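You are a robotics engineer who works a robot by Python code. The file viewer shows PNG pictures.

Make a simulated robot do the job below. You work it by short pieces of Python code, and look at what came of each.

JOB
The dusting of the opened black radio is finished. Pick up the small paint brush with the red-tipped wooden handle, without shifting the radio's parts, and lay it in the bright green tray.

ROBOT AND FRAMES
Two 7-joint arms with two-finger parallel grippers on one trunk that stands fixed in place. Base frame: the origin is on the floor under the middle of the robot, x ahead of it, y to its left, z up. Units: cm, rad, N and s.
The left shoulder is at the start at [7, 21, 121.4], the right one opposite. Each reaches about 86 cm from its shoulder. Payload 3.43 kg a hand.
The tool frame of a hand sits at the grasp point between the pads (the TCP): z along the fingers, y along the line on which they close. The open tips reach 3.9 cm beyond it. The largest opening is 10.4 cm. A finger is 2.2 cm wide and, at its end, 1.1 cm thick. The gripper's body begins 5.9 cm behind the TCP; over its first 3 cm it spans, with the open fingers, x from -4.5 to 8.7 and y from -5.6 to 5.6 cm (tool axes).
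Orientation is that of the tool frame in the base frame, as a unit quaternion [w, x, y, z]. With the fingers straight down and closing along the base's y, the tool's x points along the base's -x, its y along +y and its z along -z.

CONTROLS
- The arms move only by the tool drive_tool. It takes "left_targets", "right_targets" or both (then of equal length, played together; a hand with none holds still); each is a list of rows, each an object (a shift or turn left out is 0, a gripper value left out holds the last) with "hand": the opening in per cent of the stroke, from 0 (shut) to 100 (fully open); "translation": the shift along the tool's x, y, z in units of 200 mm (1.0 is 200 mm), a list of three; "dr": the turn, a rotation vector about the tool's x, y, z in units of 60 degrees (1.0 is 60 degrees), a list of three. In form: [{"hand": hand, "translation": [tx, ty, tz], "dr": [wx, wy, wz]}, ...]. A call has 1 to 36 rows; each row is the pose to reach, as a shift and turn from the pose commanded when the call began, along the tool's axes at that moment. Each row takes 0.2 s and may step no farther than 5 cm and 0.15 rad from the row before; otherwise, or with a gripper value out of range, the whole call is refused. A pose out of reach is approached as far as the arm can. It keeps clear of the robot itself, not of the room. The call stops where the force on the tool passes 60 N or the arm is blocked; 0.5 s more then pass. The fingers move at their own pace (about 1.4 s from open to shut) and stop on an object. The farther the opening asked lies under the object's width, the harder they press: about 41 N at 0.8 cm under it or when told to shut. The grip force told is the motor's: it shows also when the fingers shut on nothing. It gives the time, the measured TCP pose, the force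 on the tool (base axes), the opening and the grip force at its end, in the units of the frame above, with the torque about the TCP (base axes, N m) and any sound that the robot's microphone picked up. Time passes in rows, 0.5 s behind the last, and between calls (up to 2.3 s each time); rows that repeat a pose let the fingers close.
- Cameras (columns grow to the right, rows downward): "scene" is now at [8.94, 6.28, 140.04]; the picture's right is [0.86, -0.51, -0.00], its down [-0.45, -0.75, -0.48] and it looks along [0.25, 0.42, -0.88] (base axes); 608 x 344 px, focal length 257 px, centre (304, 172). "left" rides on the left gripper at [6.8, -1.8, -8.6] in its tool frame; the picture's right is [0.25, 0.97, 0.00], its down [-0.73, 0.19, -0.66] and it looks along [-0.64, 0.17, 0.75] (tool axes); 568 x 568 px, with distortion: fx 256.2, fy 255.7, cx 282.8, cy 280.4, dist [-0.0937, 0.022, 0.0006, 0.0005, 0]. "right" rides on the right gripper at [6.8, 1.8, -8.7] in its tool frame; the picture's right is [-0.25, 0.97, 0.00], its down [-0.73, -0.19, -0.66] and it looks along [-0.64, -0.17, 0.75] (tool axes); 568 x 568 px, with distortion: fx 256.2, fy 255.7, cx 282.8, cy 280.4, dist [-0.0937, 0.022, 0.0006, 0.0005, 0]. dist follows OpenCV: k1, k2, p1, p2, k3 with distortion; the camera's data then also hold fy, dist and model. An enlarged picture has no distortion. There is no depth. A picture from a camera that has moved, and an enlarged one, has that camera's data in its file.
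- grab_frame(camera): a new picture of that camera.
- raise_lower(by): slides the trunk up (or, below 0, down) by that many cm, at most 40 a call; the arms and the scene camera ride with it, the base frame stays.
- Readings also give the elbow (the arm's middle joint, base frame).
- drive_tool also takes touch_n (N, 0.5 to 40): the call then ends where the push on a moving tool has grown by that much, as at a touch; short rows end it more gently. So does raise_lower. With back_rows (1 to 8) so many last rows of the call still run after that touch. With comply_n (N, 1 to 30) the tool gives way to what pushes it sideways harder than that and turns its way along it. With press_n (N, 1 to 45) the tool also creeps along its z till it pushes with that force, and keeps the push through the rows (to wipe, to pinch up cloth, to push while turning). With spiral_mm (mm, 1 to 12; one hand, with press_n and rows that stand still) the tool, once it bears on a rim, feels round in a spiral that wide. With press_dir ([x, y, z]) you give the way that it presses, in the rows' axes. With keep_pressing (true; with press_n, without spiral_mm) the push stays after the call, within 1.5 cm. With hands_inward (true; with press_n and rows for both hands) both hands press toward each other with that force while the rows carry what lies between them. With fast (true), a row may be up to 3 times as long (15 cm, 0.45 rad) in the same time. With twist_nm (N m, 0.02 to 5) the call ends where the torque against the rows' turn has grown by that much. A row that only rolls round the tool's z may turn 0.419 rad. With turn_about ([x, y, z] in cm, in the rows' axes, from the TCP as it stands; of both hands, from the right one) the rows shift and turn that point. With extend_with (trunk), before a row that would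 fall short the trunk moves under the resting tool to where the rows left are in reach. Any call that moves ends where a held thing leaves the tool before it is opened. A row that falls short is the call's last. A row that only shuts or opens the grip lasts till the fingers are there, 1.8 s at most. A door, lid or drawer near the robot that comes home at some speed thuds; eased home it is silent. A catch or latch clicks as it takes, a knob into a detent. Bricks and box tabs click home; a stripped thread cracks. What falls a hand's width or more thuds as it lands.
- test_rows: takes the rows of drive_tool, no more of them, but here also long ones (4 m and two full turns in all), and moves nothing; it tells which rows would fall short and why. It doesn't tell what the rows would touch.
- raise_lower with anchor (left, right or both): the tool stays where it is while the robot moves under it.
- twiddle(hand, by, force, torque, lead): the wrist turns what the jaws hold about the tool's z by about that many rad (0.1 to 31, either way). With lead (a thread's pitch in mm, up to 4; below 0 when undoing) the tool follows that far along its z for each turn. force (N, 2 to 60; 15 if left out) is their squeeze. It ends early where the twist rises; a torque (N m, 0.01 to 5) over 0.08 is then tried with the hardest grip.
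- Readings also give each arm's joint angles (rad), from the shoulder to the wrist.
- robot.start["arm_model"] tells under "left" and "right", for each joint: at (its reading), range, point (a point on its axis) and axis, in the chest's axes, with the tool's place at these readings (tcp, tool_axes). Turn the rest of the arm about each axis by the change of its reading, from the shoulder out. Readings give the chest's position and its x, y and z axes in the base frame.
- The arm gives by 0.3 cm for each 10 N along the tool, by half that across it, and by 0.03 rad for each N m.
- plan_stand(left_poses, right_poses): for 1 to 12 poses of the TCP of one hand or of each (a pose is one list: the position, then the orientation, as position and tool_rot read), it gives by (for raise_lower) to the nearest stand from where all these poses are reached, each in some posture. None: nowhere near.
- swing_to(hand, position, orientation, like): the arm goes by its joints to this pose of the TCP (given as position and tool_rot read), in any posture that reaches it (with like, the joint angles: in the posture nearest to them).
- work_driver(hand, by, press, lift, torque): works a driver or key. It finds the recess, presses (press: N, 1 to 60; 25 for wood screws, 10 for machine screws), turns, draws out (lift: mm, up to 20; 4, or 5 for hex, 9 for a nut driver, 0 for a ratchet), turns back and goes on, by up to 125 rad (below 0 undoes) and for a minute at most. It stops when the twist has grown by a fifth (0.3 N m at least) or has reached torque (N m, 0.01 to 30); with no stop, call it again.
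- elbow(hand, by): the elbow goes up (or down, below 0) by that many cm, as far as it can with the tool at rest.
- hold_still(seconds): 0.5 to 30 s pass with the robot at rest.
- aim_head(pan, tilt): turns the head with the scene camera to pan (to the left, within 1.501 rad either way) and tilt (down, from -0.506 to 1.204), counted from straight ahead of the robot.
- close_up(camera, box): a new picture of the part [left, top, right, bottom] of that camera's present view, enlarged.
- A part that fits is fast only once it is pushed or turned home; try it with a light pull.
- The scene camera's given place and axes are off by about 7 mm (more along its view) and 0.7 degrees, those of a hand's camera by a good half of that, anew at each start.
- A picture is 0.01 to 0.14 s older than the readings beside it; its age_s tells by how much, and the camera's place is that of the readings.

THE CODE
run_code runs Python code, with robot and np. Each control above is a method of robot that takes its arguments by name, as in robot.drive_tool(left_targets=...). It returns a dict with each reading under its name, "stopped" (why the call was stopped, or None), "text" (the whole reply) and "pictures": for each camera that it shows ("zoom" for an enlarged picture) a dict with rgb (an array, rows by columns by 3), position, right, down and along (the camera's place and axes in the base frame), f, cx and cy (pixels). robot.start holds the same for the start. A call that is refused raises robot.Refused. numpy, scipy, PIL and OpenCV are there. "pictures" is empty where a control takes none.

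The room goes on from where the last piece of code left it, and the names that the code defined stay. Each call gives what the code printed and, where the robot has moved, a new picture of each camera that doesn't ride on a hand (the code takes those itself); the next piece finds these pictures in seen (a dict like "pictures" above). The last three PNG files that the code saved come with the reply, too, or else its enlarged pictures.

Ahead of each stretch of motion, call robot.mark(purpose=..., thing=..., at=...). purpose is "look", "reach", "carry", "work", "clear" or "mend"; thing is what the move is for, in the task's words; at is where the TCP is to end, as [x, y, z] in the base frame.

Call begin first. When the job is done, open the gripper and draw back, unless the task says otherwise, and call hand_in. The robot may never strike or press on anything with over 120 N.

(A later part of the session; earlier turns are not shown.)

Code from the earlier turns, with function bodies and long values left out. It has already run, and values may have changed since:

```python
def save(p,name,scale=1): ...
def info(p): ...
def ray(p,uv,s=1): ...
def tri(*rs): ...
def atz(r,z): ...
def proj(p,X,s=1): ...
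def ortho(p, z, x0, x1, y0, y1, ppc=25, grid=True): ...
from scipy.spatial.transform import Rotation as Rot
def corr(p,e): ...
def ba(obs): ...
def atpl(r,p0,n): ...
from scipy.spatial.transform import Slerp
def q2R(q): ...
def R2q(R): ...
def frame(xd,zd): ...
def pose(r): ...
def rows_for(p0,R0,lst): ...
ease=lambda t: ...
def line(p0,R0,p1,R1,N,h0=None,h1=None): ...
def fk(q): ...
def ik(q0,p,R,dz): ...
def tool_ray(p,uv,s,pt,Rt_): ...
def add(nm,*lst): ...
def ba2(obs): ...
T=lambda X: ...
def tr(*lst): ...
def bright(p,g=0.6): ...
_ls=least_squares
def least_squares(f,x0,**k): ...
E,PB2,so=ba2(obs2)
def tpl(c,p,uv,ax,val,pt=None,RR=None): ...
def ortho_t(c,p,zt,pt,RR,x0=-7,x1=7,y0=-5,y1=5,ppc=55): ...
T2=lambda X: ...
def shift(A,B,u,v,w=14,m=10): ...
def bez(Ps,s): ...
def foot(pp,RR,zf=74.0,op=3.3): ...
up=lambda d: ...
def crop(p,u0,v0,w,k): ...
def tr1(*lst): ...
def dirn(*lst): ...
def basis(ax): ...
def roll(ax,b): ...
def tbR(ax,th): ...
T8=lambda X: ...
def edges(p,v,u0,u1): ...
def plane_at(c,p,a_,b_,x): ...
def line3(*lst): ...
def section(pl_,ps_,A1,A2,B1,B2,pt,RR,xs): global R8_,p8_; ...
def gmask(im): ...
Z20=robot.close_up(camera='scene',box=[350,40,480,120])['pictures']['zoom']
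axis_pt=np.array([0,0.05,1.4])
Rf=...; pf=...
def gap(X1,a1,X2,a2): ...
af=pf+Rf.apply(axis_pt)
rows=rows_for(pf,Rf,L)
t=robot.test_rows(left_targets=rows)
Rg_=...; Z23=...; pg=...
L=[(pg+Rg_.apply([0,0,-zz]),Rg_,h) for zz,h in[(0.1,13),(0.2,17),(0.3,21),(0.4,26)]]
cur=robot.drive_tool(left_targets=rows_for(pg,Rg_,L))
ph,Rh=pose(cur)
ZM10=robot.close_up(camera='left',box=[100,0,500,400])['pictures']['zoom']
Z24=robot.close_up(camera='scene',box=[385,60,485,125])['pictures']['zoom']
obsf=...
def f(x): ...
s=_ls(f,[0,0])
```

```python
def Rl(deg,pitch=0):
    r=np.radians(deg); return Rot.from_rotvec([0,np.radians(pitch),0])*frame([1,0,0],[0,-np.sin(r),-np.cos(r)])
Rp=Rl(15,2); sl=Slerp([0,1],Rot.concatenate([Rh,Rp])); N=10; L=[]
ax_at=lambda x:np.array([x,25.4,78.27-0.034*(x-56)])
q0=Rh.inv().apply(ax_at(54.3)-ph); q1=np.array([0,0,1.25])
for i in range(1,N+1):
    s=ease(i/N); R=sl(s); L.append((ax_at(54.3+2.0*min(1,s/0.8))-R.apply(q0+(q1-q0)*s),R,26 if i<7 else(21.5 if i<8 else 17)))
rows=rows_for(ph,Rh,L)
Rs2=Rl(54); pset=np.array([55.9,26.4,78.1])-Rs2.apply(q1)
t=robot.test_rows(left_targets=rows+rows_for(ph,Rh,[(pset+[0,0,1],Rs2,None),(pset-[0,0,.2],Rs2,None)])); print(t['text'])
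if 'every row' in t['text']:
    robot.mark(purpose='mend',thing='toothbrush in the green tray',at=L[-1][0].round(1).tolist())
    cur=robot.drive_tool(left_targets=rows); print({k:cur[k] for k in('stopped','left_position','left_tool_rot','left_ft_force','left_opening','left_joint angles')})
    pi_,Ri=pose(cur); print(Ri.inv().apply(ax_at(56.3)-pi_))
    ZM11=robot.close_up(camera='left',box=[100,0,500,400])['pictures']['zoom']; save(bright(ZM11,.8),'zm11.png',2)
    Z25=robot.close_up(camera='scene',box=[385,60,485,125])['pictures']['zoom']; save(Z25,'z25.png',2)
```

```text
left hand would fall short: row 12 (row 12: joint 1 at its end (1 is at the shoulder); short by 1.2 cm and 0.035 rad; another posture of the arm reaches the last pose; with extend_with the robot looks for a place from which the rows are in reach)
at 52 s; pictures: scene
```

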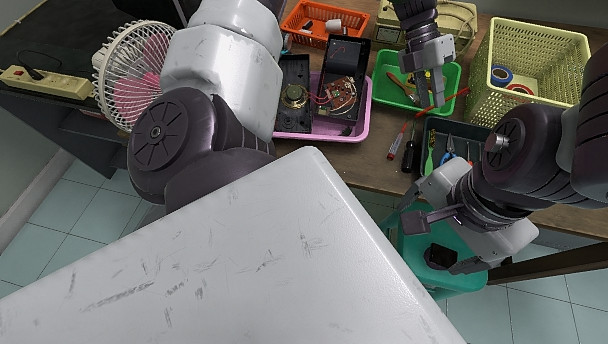

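```python
for pit in(-4,-7,-10):
    Q=Rot.from_rotvec([0,np.radians(-pit),0])
    Rp=Rl(15,2)*Q; Rs2=Rl(54)*Q; Ru=Rl(12)
    pp=ax_at(56.3)-Rp.apply(q1); pset=np.array([55.9,26.4,78.1])-Rs2.apply(q1); pu=np.array([55.9,26.7,77.8])-Ru.apply([0,0,1.6])
    print(pit,Rp.apply([0,0,-1]).round(2),robot.test_rows(left_targets=rows_for(ph,Rh,[(pp,Rp,None),(pset+[0,0,1],Rs2,None),(pset-[0,0,.4],Rs2,None),(pu,Ru,None)]))['text'][:150])
```

```text
-4 [-0.04  0.26  0.97] left hand would fall short: row 3 (row 3: joint 1 at its end (1 is at the shoulder); short by 0.9 cm and 0.0 rad; another posture of the arm reaches t
-7 [-0.09  0.26  0.96] every row is in reach
-10 [-0.14  0.25  0.96] every row is in reach
at 52 s; pictures: scene
```

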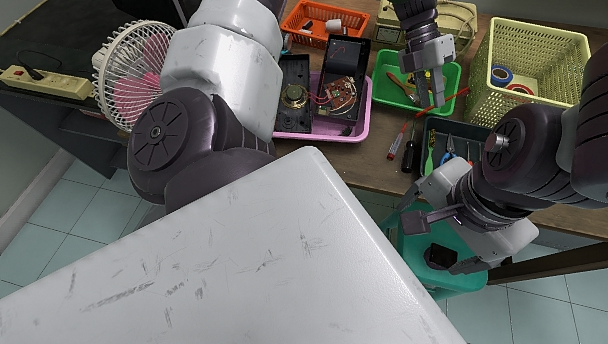

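```python
Q=Rot.from_rotvec([0,np.radians(8),0]); Rp=Rl(15,2)*Q; sl=Slerp([0,1],Rot.concatenate([Rh,Rp])); N=10; L=[]
for i in range(1,N+1):
    s=ease(i/N); R=sl(s); L.append((ax_at(54.3+1.95*min(1,s/0.8))-R.apply(q0+(q1-q0)*s),R,26 if i<7 else(21.5 if i<8 else 17)))
rows=rows_for(ph,Rh,L); t=robot.test_rows(left_targets=rows); print(t['text'])
if 'every row' in t['text']:
    robot.mark(purpose='mend',thing='toothbrush in the green tray',at=L[-1][0].round(1).tolist())
    cur=robot.drive_tool(left_targets=rows); print({k:cur[k] for k in('stopped','left_position','left_tool_rot','left_ft_force','left_opening','left_joint angles')})
    pi_,Ri=pose(cur); print(Ri.inv().apply(ax_at(56.25)-pi_))
    ZM11=robot.close_up(camera='left',box=[100,0,500,400])['pictures']['zoom']; save(bright(ZM11,.8),'zm11.png',2)
    Z25=robot.close_up(camera='scene',box=[385,60,485,125])['pictures']['zoom']; save(Z25,'z25.png',2)
```

```text
every row is in reach
{'stopped': None, 'left_position': [55.97, 25.72, 79.63], 'left_tool_rot': [0.13, 0.99, 0.009, 0.056], 'left_ft_force': [0.2, 0.5, 1.5], 'left_opening': 1.8, 'left_joint angles': [-0.965, 2.524, 0.552, 1.688, -0.579, 0.443, -0.464]}
[ 0.119 -0.044  1.427]
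at 54 s; pictures: scene, zm11.png, z25.png
```

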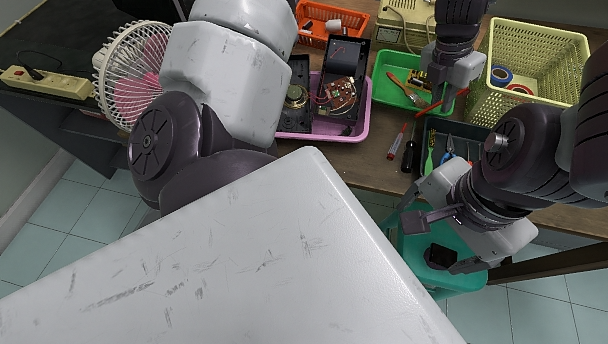

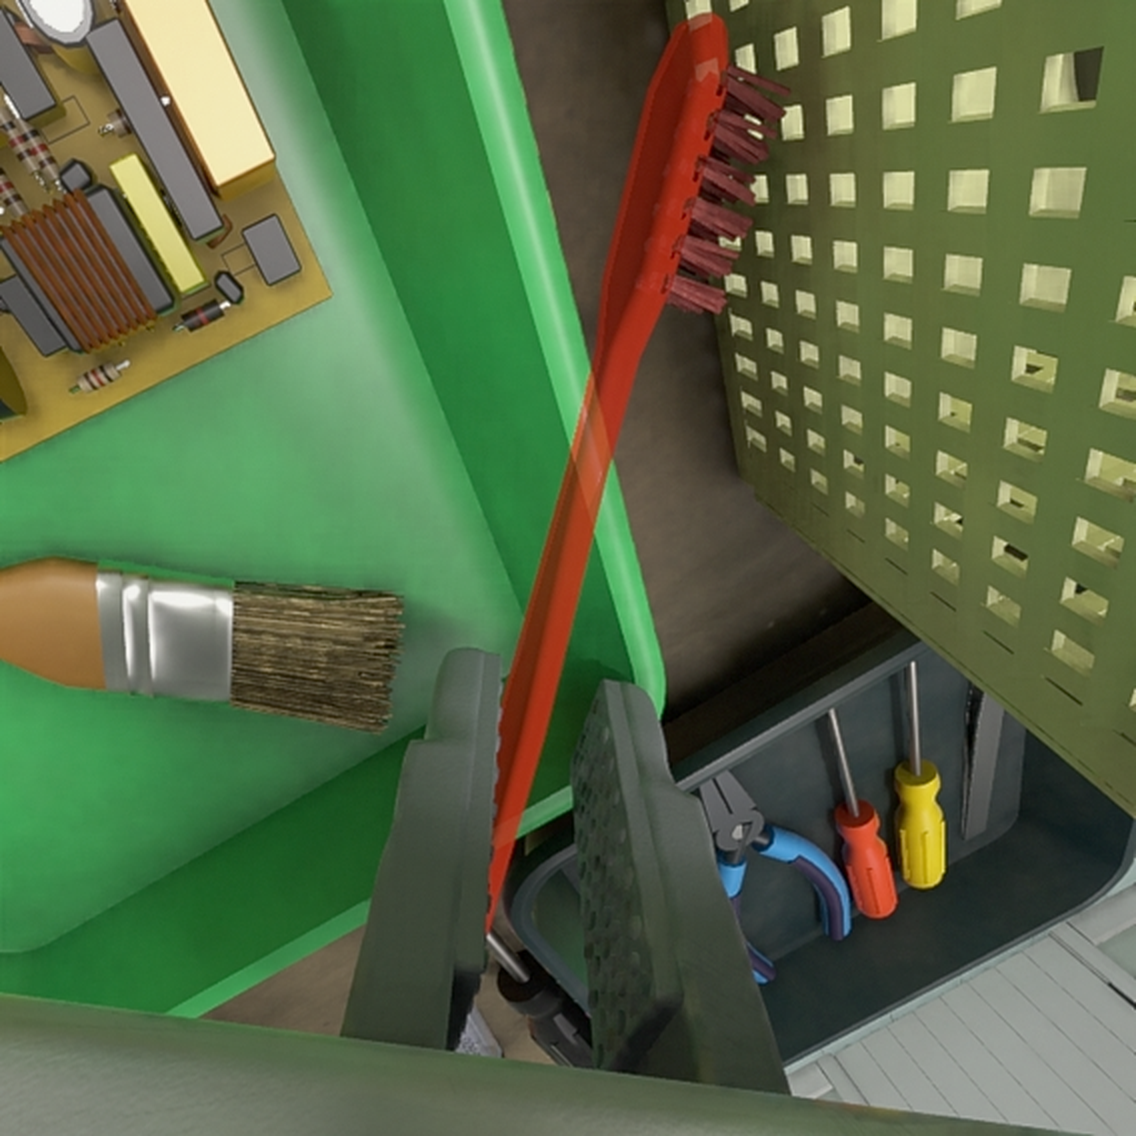

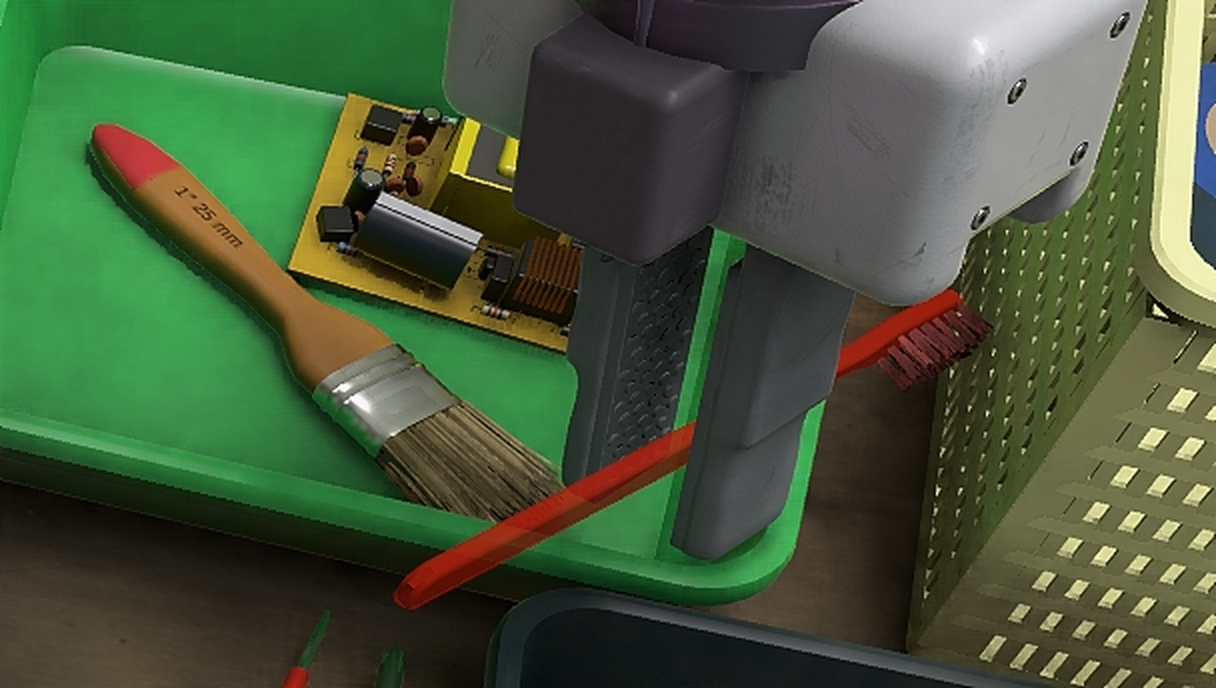

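```python
views={'a':('l',ZM10,(722,210),(503,870),2),'b':('l',ZM11,(618,360),(520,740),2),'s':('t',Z25,(410,590),(680,445),2)}
for combo in('ab','bs','abs'):
    Xt,at_=line3(*[views[k] for k in combo]); 
    print(combo,[(Xt+at_*(x-Xt[0])/at_[0]).round(2) for x in(49,56,64)],[Ri.inv().apply(Xt+at_*(x-Xt[0])/at_[0]-pi_).round(2) for x in(56.15,64)])
print([tpl('l',ZM11,uv,2,zz,pi_,Ri).round(2) for uv,zz in[((520,740),1.5),((520,740),2.0),((618,360),2.2),((618,360),2.7)]])
```

```text
ab [array([49.  , 25.55, 78.63]), array([56. , 25.6, 78.4]), array([64.  , 25.66, 78.14])] [array([ 0.04, -0.2 ,  1.23]), array([ 7.81, -0.3 ,  2.35])]
bs [array([49.  , 25.46, 78.43]), array([56.  , 25.53, 78.24]), array([64.  , 25.61, 78.02])] [array([ 0.02, -0.18,  1.41]), array([ 7.8 , -0.28,  2.48])]
abs [array([49.  , 25.45, 78.52]), array([56.  , 25.52, 78.31]), array([64.  , 25.6 , 78.08])] [array([ 0.03, -0.15,  1.34]), array([ 7.81, -0.26,  2.43])]
[array([ 0.04, -0.17,  1.5 ]), array([-0.31, -0.09,  2.  ]), array([ 5.99, -0.26,  2.2 ]), array([ 5.94, -0.19,  2.7 ])]
at 54 s; pictures: none, as the robot has not moved
```

```python
L=[(pi_+Ri.apply([0,-0.2,0.08]),Ri,13),(pi_+Ri.apply([0,-0.2,0.1]),Ri,0),(pi_+Ri.apply([0,-0.2,0.1]),Ri,0)]
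cur=robot.drive_tool(left_targets=rows_for(pi_,Ri,L)); print({k:cur[k] for k in('stopped','left_position','left_ft_force','left_opening','left_grasp_force')})
pj,Rj=pose(cur)
if 0.4<cur['left_opening']<0.62:
    qa=Rj.inv().apply(np.array([56.15,25.54,78.32])-pj); qa[1]=0; print(qa)
    aj=pj+Rj.apply(qa); Rs2=Rl(54)*Q; tg=np.array([55.7,26.4,78.7]); sl=Slerp([0,1],Rot.concatenate([Rj,Rs2])); N=13; L=[]
    for i in range(1,N+1):
        s=ease(i/N); R=sl(np.clip((s-0.08)/0.87,0,1)); L.append((bez([aj,aj+[0,0.1,1.6],tg+[0,0,0.9],tg],s)-R.apply(qa),R,None))
    rows=rows_for(pj,Rj,L); t=robot.test_rows(left_targets=rows); print(t['text'])
    if 'every row' in t['text']:
        robot.mark(purpose='mend',thing='toothbrush in the green tray',at=(L[-1][0]-[0,0,.5]).round(1).tolist())
        cur=robot.drive_tool(left_targets=rows); print({k:cur[k] for k in('stopped','left_position','left_ft_force','left_opening','left_joint angles')})
        pk,Rk=pose(cur); ak=pk+Rk.apply(qa); print(ak)
        L=[(pk+[0,0,zz-ak[2]],Rk,None) for zz in np.arange(ak[2]-0.1,77.99,-0.09)]
        cur=robot.drive_tool(left_targets=rows_for(pk,Rk,L),touch_n=2.2); print({k:cur[k] for k in('stopped','left_position','left_ft_force','left_ft_torque','left_opening','left_joint angles')})
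        pk,Rk=pose(cur); print(pk+Rk.apply(qa),pk+Rk.apply(qa+[7.8,0,1.09]))
ZM12=robot.close_up(camera='left',box=[100,0,500,400])['pictures']['zoom']; save(bright(ZM12,.8),'zm12.png',2)
Z26=robot.close_up(camera='scene',box=[385,60,485,125])['pictures']['zoom']; save(Z26,'z26.png',2)
```

```text
{'stopped': None, 'left_position': [56.1, 25.94, 79.34], 'left_ft_force': [-0.1, 0.1, 0.6], 'left_opening': 0.51, 'left_grasp_force': 39.2}
[-0.072  0.     1.087]
every row is in reach
{'stopped': None, 'left_position': [55.65, 27.3, 79.26], 'left_ft_force': [0.7, 0.7, -0.2], 'left_opening': 0.47, 'left_joint angles': [-1.148, 2.248, 0.436, 1.508, 0.187, 0.827, -0.344]}
[55.728 26.422 78.62 ]
{'stopped': "stopped in row 6 (left hand): the force on the tool changed by as much as was asked; the commanded pose now lies on the row's line, as far along as the tool got", 'left_position': [55.75, 27.23, 78.99], 'left_ft_force': [0.0, 0.6, 1.6], 'left_ft_torque': [-0.04, 0.02, 0.01], 'left_opening': 0.47, 'left_joint angles': [-1.147, 2.278, 0.368, 1.494, 0.286, 0.824, -0.293]}
[55.827 26.352 78.35 ] [63.703 26.361 78.313]
at 60 s; pictures: scene, zm12.png, z26.png
```

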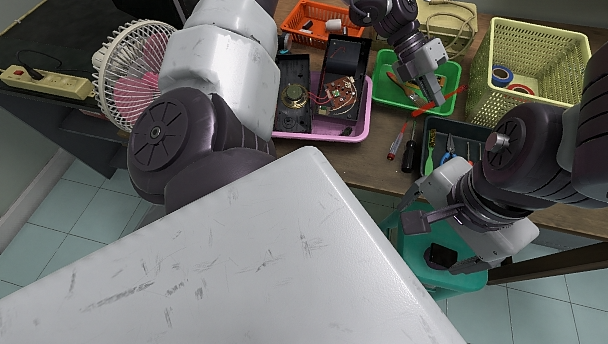

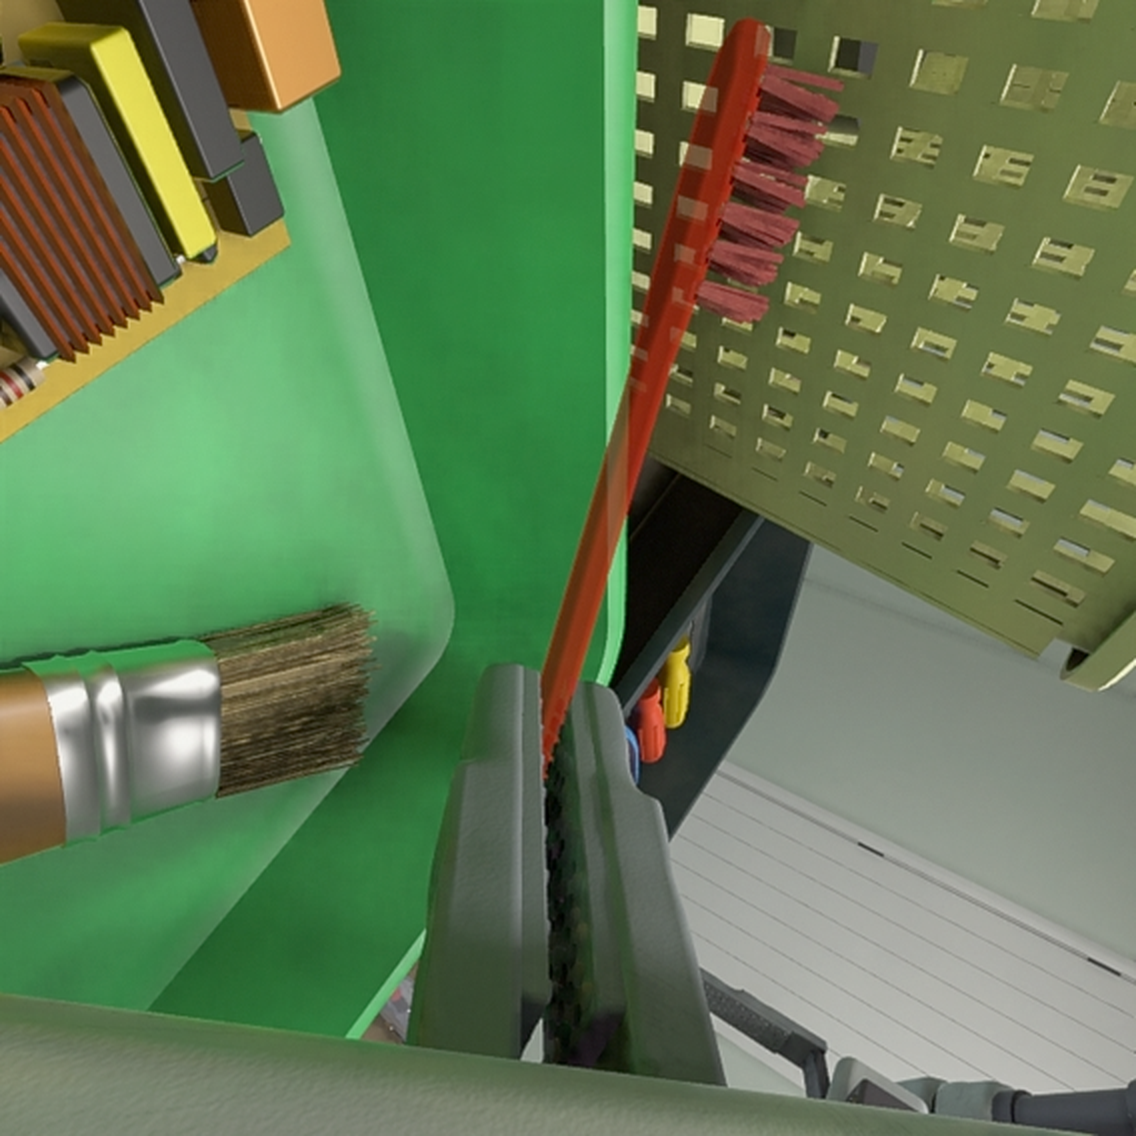

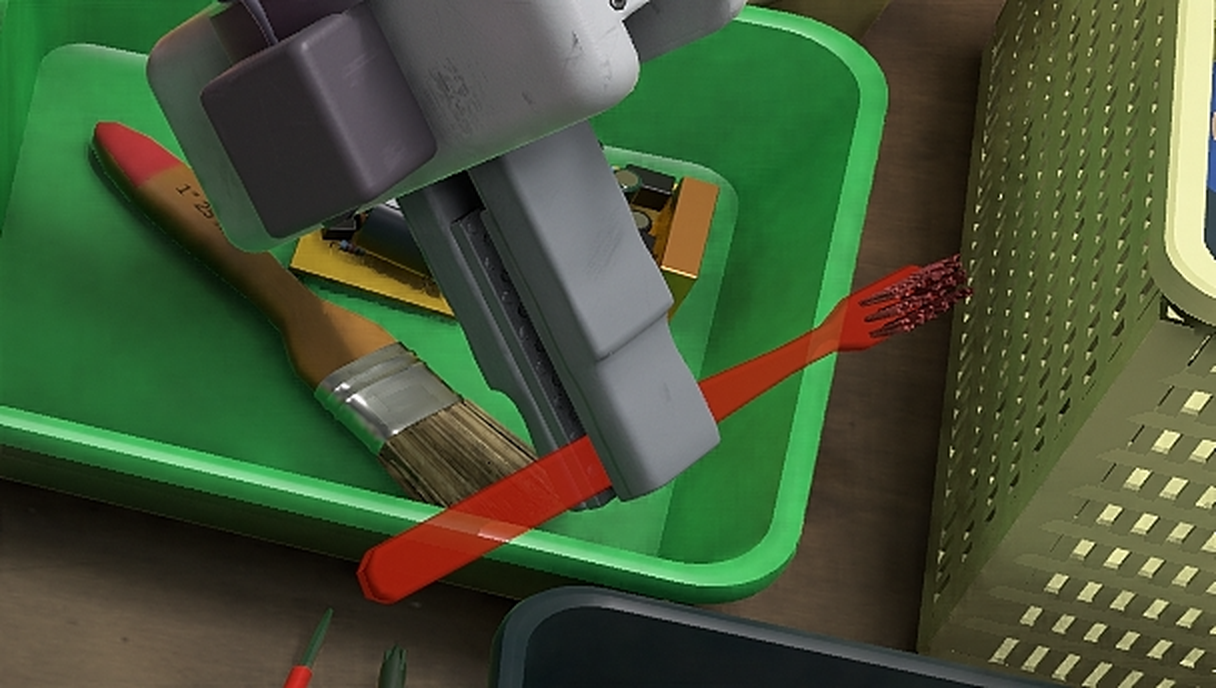

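```python
L=[(pk+np.array(d_),Rk,None) for d_ in[(-0.1,0.03,0.12),(-0.45,0.1,0.15),(-0.75,0.15,0.1),(-0.75,0.15,0.02),(-0.75,0.15,-0.06),(-0.75,0.15,-0.14),(-0.75,0.15,-0.22)]]
cur=robot.drive_tool(left_targets=rows_for(pk,Rk,L),touch_n=2.0); print({k:cur[k] for k in('stopped','left_position','left_ft_force','left_ft_torque','left_opening')})
pl_,Rl_=pose(cur); al=pl_+Rl_.apply(qa); print(al)
if al[2]<78.45:
    cur=robot.drive_tool(left_targets=[{'hand':h} for h in(13,17,21,25)]); print({k:cur[k] for k in('stopped','left_position','left_ft_force','left_opening')})
pm_,Rm_=pose(cur)
ZM13=robot.close_up(camera='left',box=[100,0,500,400])['pictures']['zoom']; save(bright(ZM13,.8),'zm13.png',2)
Z27=robot.close_up(camera='scene',box=[385,60,485,125])['pictures']['zoom']; save(Z27,'z27.png',2)
```

```text
{'stopped': "stopped in row 6 (left hand): the force on the tool changed by as much as was asked; the commanded pose now lies on the row's line, as far along as the tool got", 'left_position': [54.95, 27.37, 78.86], 'left_ft_force': [-0.6, 0.5, 0.5], 'left_ft_torque': [0.01, -0.03, 0.02], 'left_opening': 0.47}
[55.029 26.492 78.22 ]
{'stopped': None, 'left_position': [54.91, 27.41, 78.88], 'left_ft_force': [0.3, 0.1, -0.2], 'left_opening': 2.54}
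at 63 s; pictures: scene, zm13.png, z27.png
```

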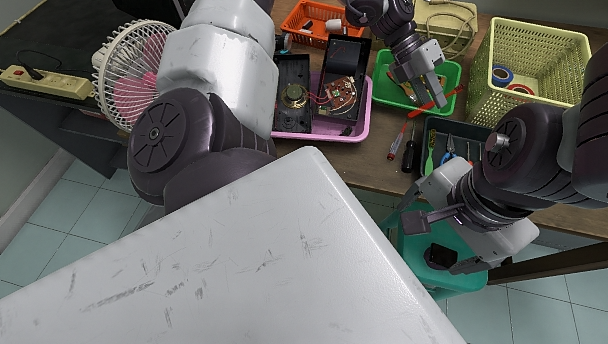

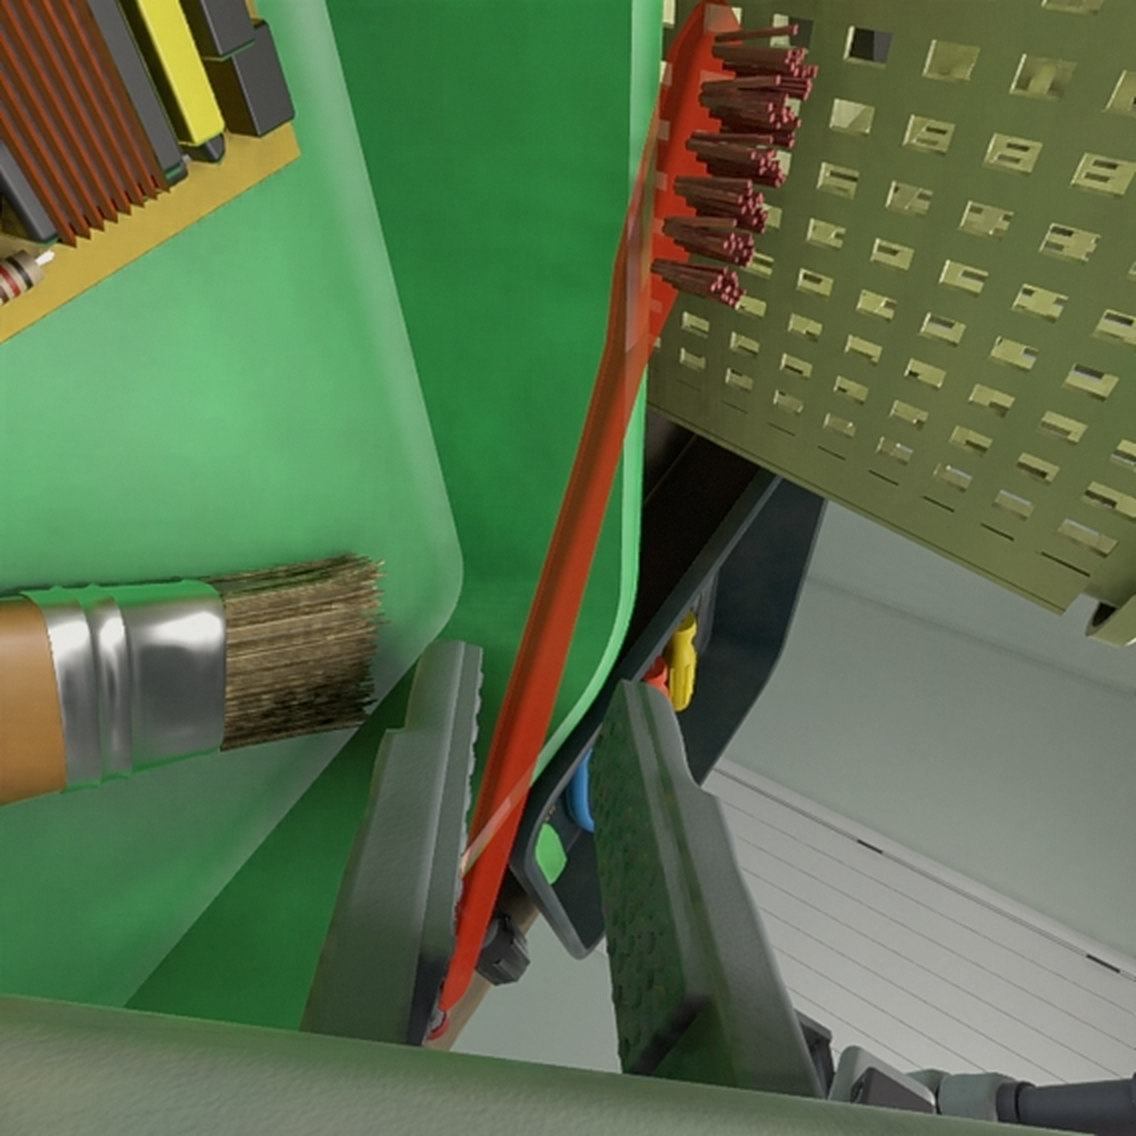

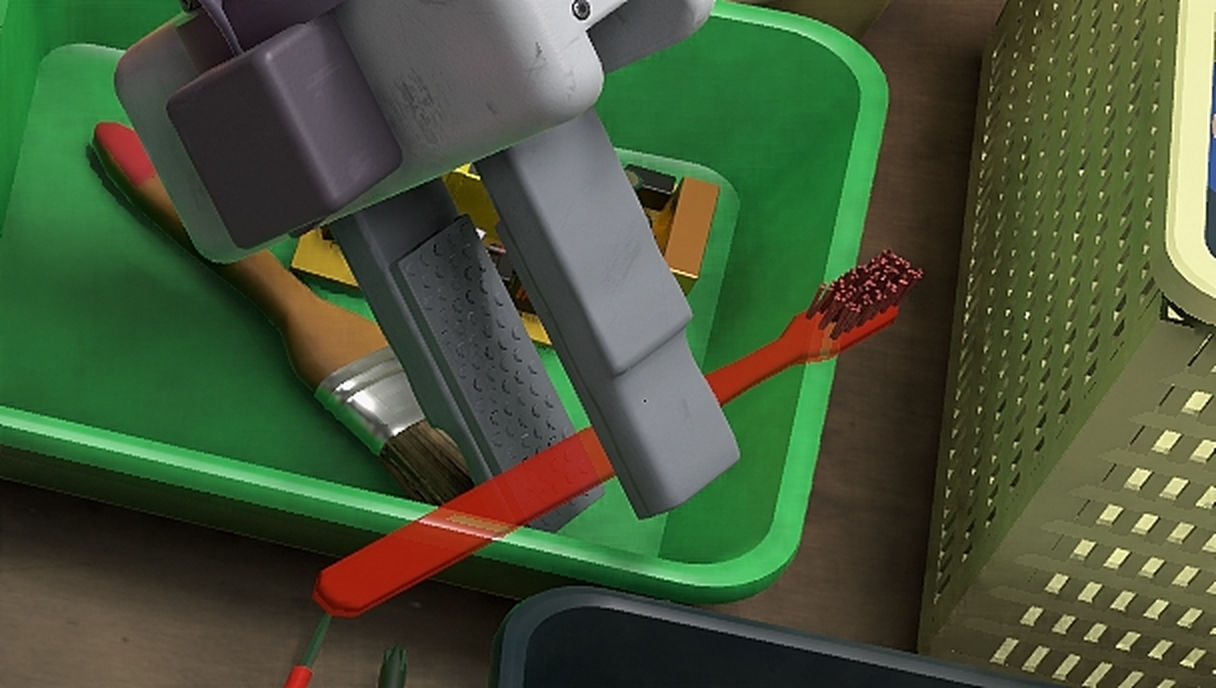

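```python
Xt,at_=line3(('l',ZM13,(612,400),(490,850),2),('t',Z27,(335,592),(780,355),2)); at_*=np.sign(at_[0])
ax_at=lambda x:Xt+at_*(x-Xt[0])/at_[0]
print([ax_at(x) for x in(48,55.4,63)],Rm_.inv().apply(ax_at(55)-pm_))
en=tri(ray(corr(Z27,E['t']),(317,600),2),(Xt,at_))[0]; hd=tri(ray(corr(ZM13,E['l']),(716,5),2),(Xt,at_))[0]; print('ends',en,hd)
print('corner inner',[atz(ray(corr(Z20,E['t']),uv,2),77.6) for uv in[(298,135),(305,115),(322,101),(345,96),(380,99)]])
print('paint brush left edge',[atz(ray(corr(Z25,E['t']),uv,2),74.6) for uv in[(97,130),(122,185),(278,335),(297,375),(316,398)]])
hdg=np.radians(21); pit=np.arcsin(3.4/15.2); axf=np.array([np.sin(hdg)*np.cos(pit),np.cos(hdg)*np.cos(pit),np.sin(pit)])
for ln in(3,6,9,12):
    Ru=Rl(ln)*Q; pu=ax_at(55.4)-Ru.apply([0,0,1.8])
    Rfin=frame(axf,-basis(axf)[1])*Q; gfin=np.array([58.3,46.75,77.87])-axf*(15.2-(55.4-en[0])); pfin=gfin-Rfin.apply([0,0,1.8])
    print(ln,gfin,gfin-axf*(55.4-en[0]),robot.test_rows(left_targets=rows_for(pm_,Rm_,[(pu,Ru,None),(pu+[0,0.5,2.5],Ru,None),(pfin+[0,0,5],Rfin,None),(pfin-[0,0,.4],Rfin,None)]))['text'][:160])
```

```text
[array([48.   , 26.459, 77.935]), array([55.4  , 26.46 , 77.888]), array([63.  , 26.46, 77.84])] [-0.094 -0.244  1.35 ]
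ends [47.353 26.472 77.945] [64.263 26.468 77.818]
corner inner [array([55.677, 46.292, 77.6  ]), array([56.456, 46.909, 77.6  ]), array([57.323, 47.149, 77.6  ]), array([58.077, 46.959, 77.6  ]), array([58.897, 46.276, 77.6  ])]
paint brush left edge [array([56.225, 42.596, 74.6  ]), array([55.456, 40.728, 74.6  ]), array([55.244, 34.787, 74.6  ]), array([54.736, 33.559, 74.6  ]), array([54.61 , 32.763, 74.6  ])]
3 [55.802 40.241 76.27 ] [52.991 32.919 74.47 ] every row is in reach
6 [55.802 40.241 76.27 ] [52.991 32.919 74.47 ] every row is in reach
9 [55.802 40.241 76.27 ] [52.991 32.919 74.47 ] every row is in reach
12 [55.802 40.241 76.27 ] [52.991 32.919 74.47 ] every row is in reach
at 63 s; pictures: scene
```

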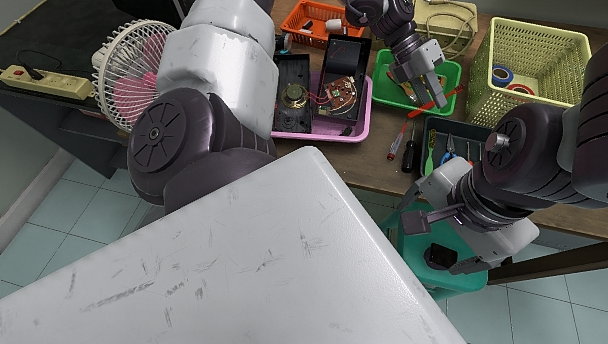

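```python
Ru=Rl(4)*Q; axp=lambda x:ax_at(x)+[0,0.1,0]
q0=Rm_.inv().apply(axp(55.05)-pm_); q1=np.array([0,0,1.7]); sl=Slerp([0,1],Rot.concatenate([Rm_,Ru])); N=14; L=[]
for i in range(1,N+1):
    s=ease(i/N); R=sl(s); L.append((axp(55.05+0.65*min(1,s/0.7))-R.apply(q0+(q1-q0)*s),R,25 if i<12 else 21.5))
rows=rows_for(pm_,Rm_,L); t=robot.test_rows(left_targets=rows); print(t['text'])
if 'every row' in t['text']:
    robot.mark(purpose='mend',thing='toothbrush in the green tray',at=L[-1][0].round(1).tolist())
    cur=robot.drive_tool(left_targets=rows); print({k:cur[k] for k in('stopped','left_position','left_tool_rot','left_ft_force','left_opening','left_joint angles')})
    pn,Rn=pose(cur); print(Rn.inv().apply(axp(55.7)-pn))
    ZM14=robot.close_up(camera='left',box=[100,0,500,400])['pictures']['zoom']; save(bright(ZM14,.8),'zm14.png',2)
    Z28=robot.close_up(camera='scene',box=[385,60,485,125])['pictures']['zoom']; save(Z28,'z28.png',2)
```

```text
every row is in reach
{'stopped': None, 'left_position': [55.41, 26.63, 79.6], 'left_tool_rot': [0.036, 0.997, 0.002, 0.071], 'left_ft_force': [-0.1, 1.6, -0.1], 'left_opening': 2.23, 'left_joint angles': [-0.97, 2.553, 0.639, 1.752, -0.794, 0.288, -0.466]}
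[ 0.044 -0.054  1.738]
at 66 s; pictures: scene, zm14.png, z28.png
```

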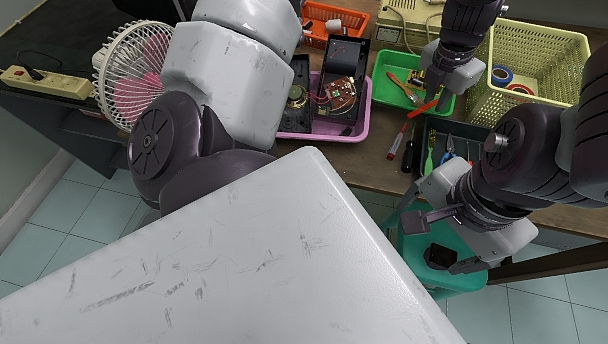

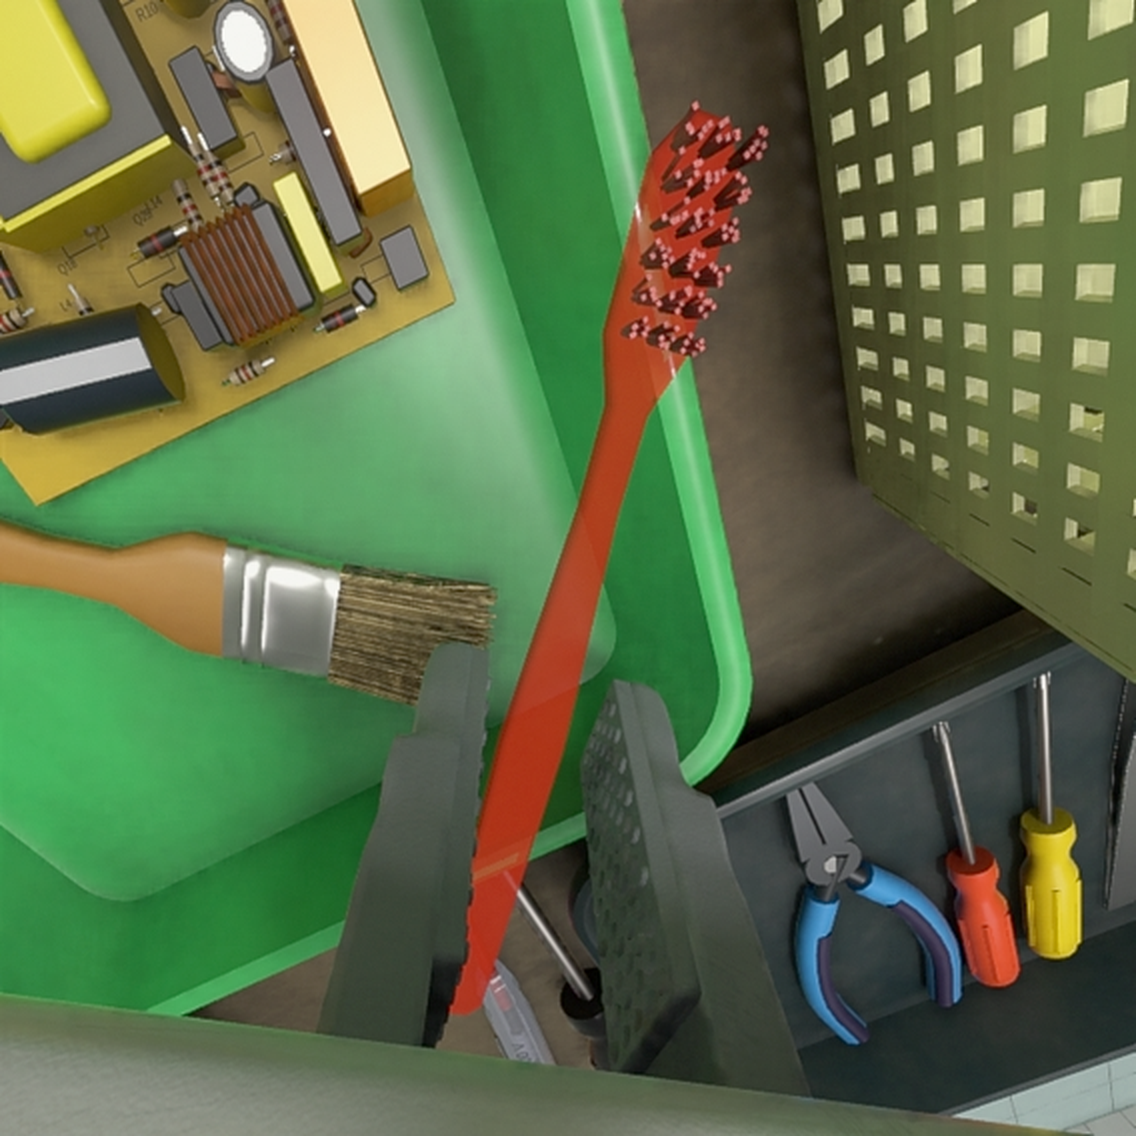

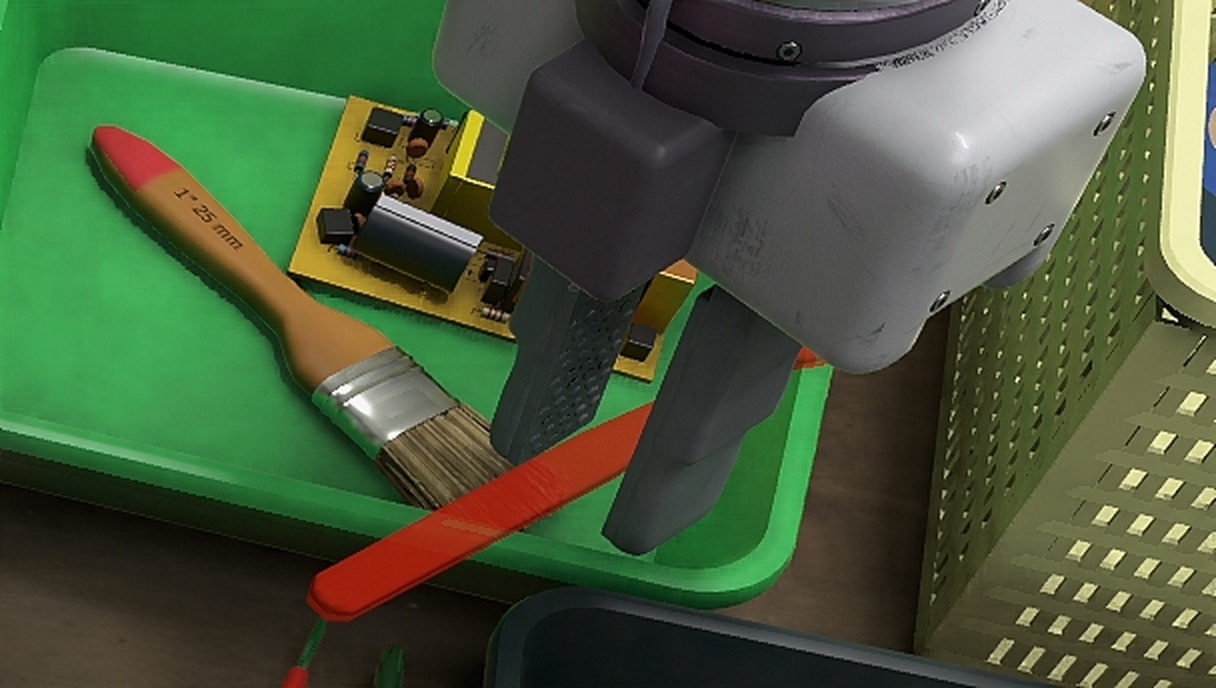

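```python
X2,a2=line3(('l',ZM13,(612,400),(490,850),2),('l',ZM14,(627,415),(520,790),2),('t',Z28,(330,596),(620,440),2)); a2*=np.sign(a2[0])
g0=X2+a2*(55.65-X2[0])/a2[0]; print(g0,Rn.inv().apply(g0-pn),Rn.inv().apply(a2))
dy=float(np.clip(Rn.inv().apply(g0-pn)[1],-.2,.2))
L=[(pn+Rn.apply([0,dy,0.05]),Rn,17),(pn+Rn.apply([0,dy,0.1]),Rn,13),(pn+Rn.apply([0,dy,0.1]),Rn,7)]
cur=robot.drive_tool(left_targets=rows_for(pn,Rn,L)); print({k:cur[k] for k in('stopped','left_position','left_ft_force','left_opening','left_grasp_force')})
po,Ro=pose(cur)
if 1.0<cur['left_opening']<1.45 and cur['left_grasp_force']>8:
    qg=Ro.inv().apply(g0-po); qg[1]=0; dg=55.65-en[0]; print(qg,dg)
    gfin=np.array([58.2,46.8,77.87])-axf*(15.2-dg); gh=gfin+[0,0,1.8]
    sl=Slerp([0,1],Rot.concatenate([Ro,Rfin])); N=19; L=[]; g0=po+Ro.apply(qg)
    for i in range(1,N+1):
        s=ease(i/N); R=sl(np.clip((s-0.06)/0.92,0,1)); g=bez([g0,g0+[0,0,5],gh+[0,-1,3],gh],s); L.append((g-R.apply(qg),R,None))
        if i%2: print(g.round(1),'head',(g+R.apply([8.4,0,1.18])).round(1),'end',(g+R.apply([-8.2,0,-1.15])).round(1))
    rows=rows_for(po,Ro,L); t=robot.test_rows(left_targets=rows); print(t['text'])
    if 'every row' in t['text']:
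        robot.mark(purpose='mend',thing='toothbrush in the green tray',at=(gfin-Rfin.apply(qg)).round(1).tolist())
        cur=robot.drive_tool(left_targets=rows); print({k:cur[k] for k in('stopped','left_position','left_ft_force','left_opening','left_grasp_force','left_joint angles')})
        pq,Rq=pose(cur); print(pq+Rq.apply(qg),gh)
ZM15=robot.close_up(camera='left',box=[100,0,500,400])['pictures']['zoom']; save(bright(ZM15,.8),'zm15.png',2)
Z29=robot.close_up(camera='scene',box=[350,35,480,115])['pictures']['zoom']; save(Z29,'z29.png',2)
```

```text
[55.65  26.456 77.879] [-0.007  0.049  1.745] [ 0.989 -0.002  0.146]
{'stopped': None, 'left_position': [55.42, 26.6, 79.48], 'left_ft_force': [-0.8, 0.3, 0.1], 'left_opening': 1.23, 'left_grasp_force': 18.5}
[0.    0.    1.623] 8.296950341473114
[55.7 26.5 78. ] head [64.1 26.5 78. ] end [47.4 26.5 78. ]
[55.7 26.7 78.8] head [64.1 26.7 78.8] end [47.4 26.6 78.8]
[55.7 27.5 79.9] head [64.1 28.7 80.1] end [47.5 26.3 79.7]
[55.7 29.4 80.7] head [63.7 32.1 81.2] end [47.8 26.8 80.3]
[55.7 32.3 81. ] head [63.  36.5 81.8] end [48.6 28.2 80.3]
[55.7 35.5 80.7] head [62.  41.1 81.8] end [49.6 30.  79.6]
[55.8 38.1 80. ] head [60.8 44.8 81.4] end [50.8 31.6 78.6]
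[55.8 39.7 79.1] head [59.7 47.1 80.8] end [52.  32.6 77.4]
[55.8 40.4 78.4] head [58.9 48.1 80.3] end [52.8 32.9 76.6]
[55.8 40.5 78.1] head [58.8 48.2 80. ] end [52.9 33.  76.3]
every row is in reach
{'stopped': None, 'left_position': [55.53, 40.06, 79.66], 'left_ft_force': [0.6, -0.1, 0.1], 'left_opening': 1.23, 'left_grasp_force': 18.2, 'left_joint angles': [-1.023, 2.519, 0.649, 1.627, -1.162, 0.082, 0.511]}
[55.738 40.607 78.146] [55.789 40.519 78.126]
at 72 s; pictures: scene, zm15.png, z29.png
```

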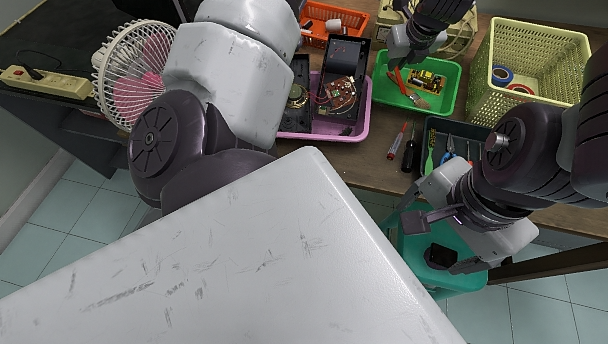

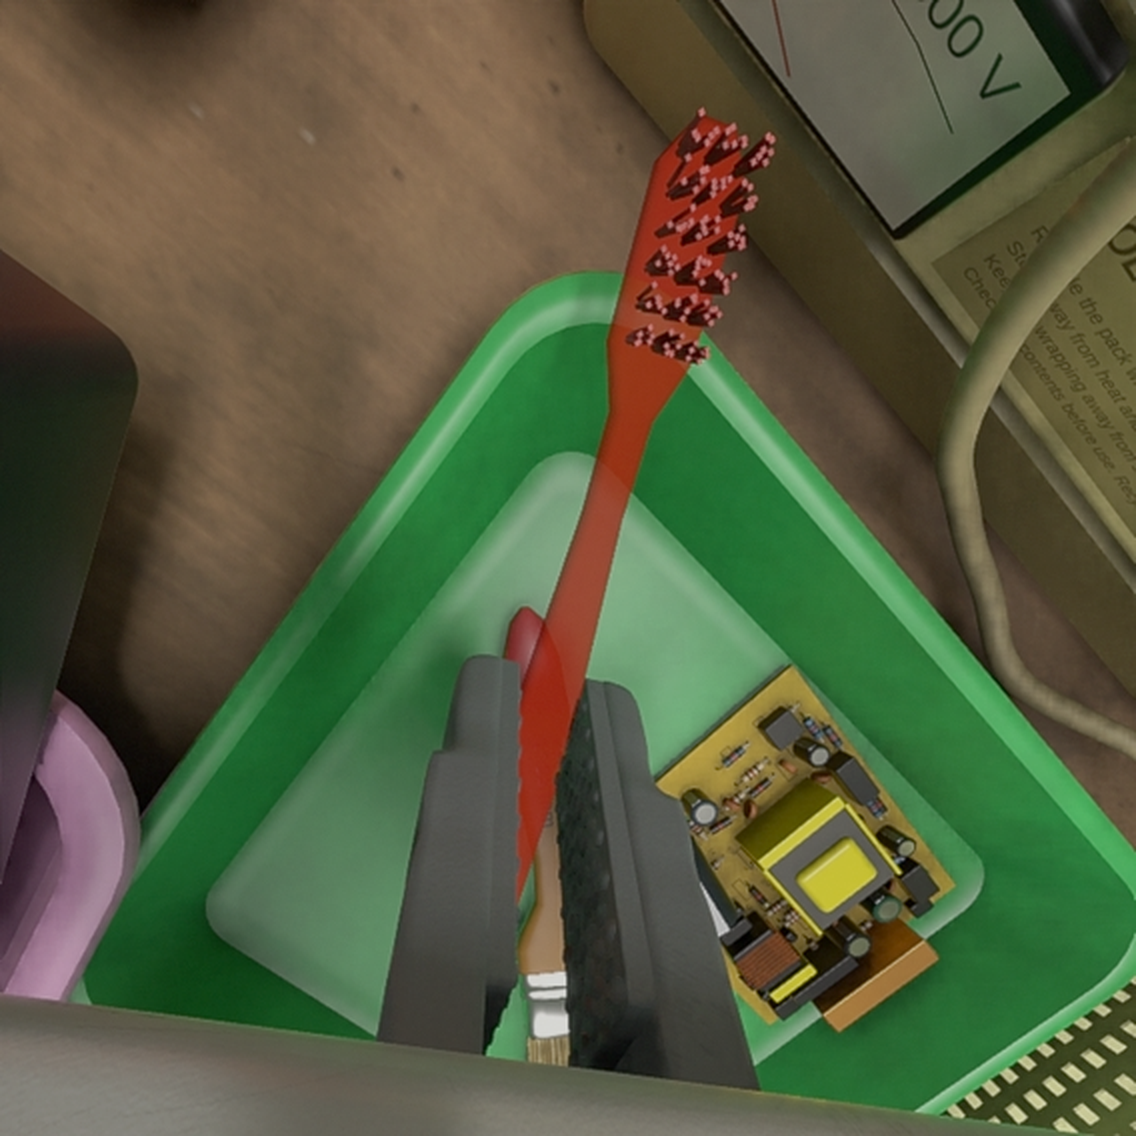

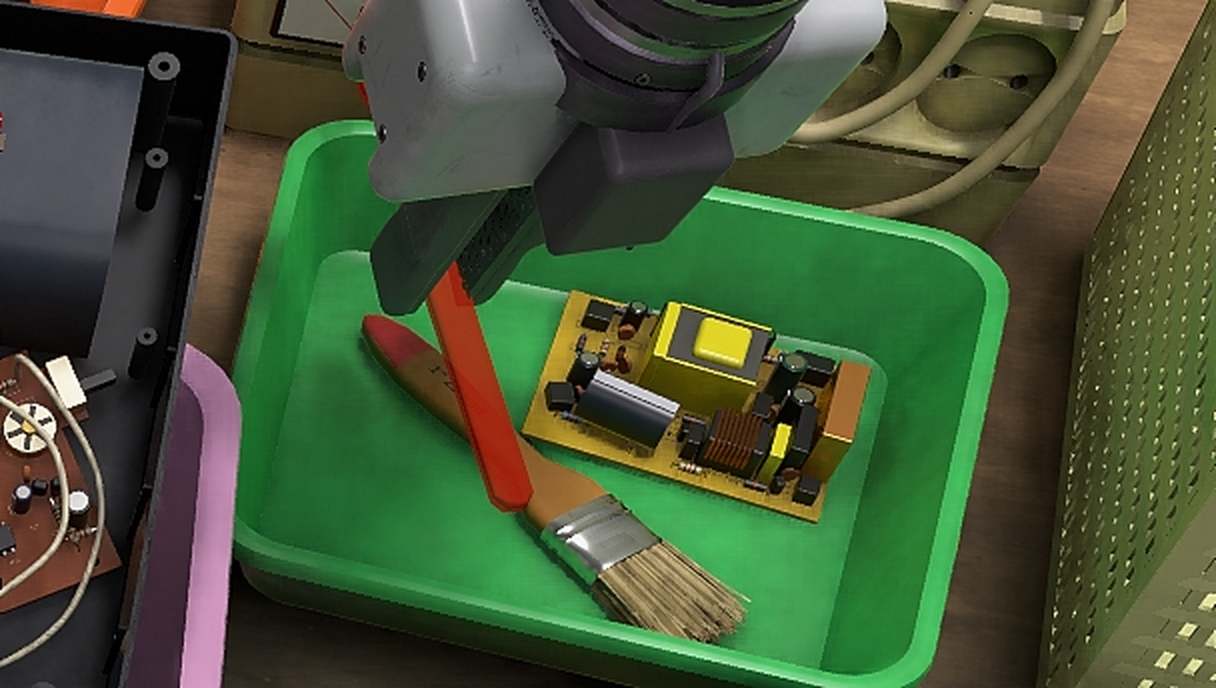

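```python
gq=pq+Rq.apply(qg); aq=Rq.apply([0.989,0,0.146]); rq,uq=basis(aq); ah=np.r_[aq[:2],0]; ah/=np.linalg.norm(ah)
for uv in[(470,395),(505,352),(540,332),(575,323),(610,325),(640,336),(665,357),(700,395)]:
    X=atz(ray(corr(ZM15,E['l']),uv,2),77.6); print(X,'along',((X-gq)@ah).round(2),'side',((X-gq)@rq).round(2))
for uv in[(712,115),(655,163),(610,340),(690,365),(630,420)]:
    X=atpl(ray(corr(ZM15,E['l']),uv,2),gq,uq); print('head',X,((X-gq)@ah).round(2),((X-gq)@rq).round(2))
print('end',tri(ray(corr(Z29,E['t']),(515,505),2),(gq,aq)),aq)
Xl,al_=line3(('l',ZM15,(470,395),(250,712),2),('t',Z29,(303,170),(255,480),2)); print('left rim',Xl+al_*(56-Xl[0])/al_[0],al_)
```

```text
[55.575 46.183 77.6  ] along 5.15 side -2.13
[56.235 46.709 77.6  ] along 5.88 side -1.7
[56.835 46.913 77.6  ] along 6.28 side -1.21
[57.413 46.968 77.6  ] along 6.54 side -0.69
[57.976 46.875 77.6  ] along 6.65 side -0.13
[58.454 46.668 77.6  ] along 6.63 side 0.39
[58.848 46.327 77.6  ] along 6.45 side 0.87
[59.41  45.711 77.6  ] along 6.08 side 1.62
head [58.845 48.221 80.004] 8.22 0.2
head [58.159 47.894 79.88 ] 7.67 -0.33
head [57.526 46.218 79.475] 5.88 -0.32
head [58.633 45.788 79.473] 5.87 0.87
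head [57.773 45.244 79.289] 5.06 0.25
end (array([52.925, 33.056, 76.353]), [0.06, 0.06]) [0.346 0.912 0.22 ]
left rim [56.    46.518 77.964] [-0.709 -0.685  0.167]
at 72 s; pictures: none, as the robot has not moved
```

```python
off=-0.2*rq-0.2*ah
L=[(pq+off*min(1,dz/0.9)-[0,0,dz],Rq,None) for dz in(0.25,0.65,1.05,1.35,1.55,1.68,1.78,1.87,1.96,2.05)]
rows=rows_for(pq,Rq,L); t=robot.test_rows(left_targets=rows); print(t['text'])
if 'every row' in t['text']:
    cur=robot.drive_tool(left_targets=rows,touch_n=2.2); print({k:cur[k] for k in('stopped','left_position','left_ft_force','left_ft_torque','left_opening')})
    pr,Rr=pose(cur); print(pr-pq)
    if pq[2]-pr[2]>1.5:
        cur=robot.drive_tool(left_targets=[{'hand':h} for h in(13,17,21,25)]); print({k:cur[k] for k in('stopped','left_position','left_ft_force','left_opening')})
        pr,Rr=pose(cur)
ZM16=robot.close_up(camera='left',box=[100,0,500,400])['pictures']['zoom']; save(bright(ZM16,.8),'zm16.png',2)
Z30=robot.close_up(camera='scene',box=[350,35,480,115])['pictures']['zoom']; save(Z30,'z30.png',2)
```

```text
every row is in reach
{'stopped': "stopped in row 10 (left hand): the force on the tool changed by as much as was asked; the commanded pose now lies on the row's line, as far along as the tool got", 'left_position': [55.46, 39.97, 77.82], 'left_ft_force': [-0.5, 0.2, 1.2], 'left_ft_torque': [0.02, 0.02, 0.03], 'left_opening': 1.23}
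[-0.07 -0.09 -1.84]
{'stopped': None, 'left_position': [55.47, 40.0, 77.8], 'left_ft_force': [-0.3, 0.0, -0.2], 'left_opening': 2.54}
at 75 s; pictures: scene, zm16.png, z30.png
```

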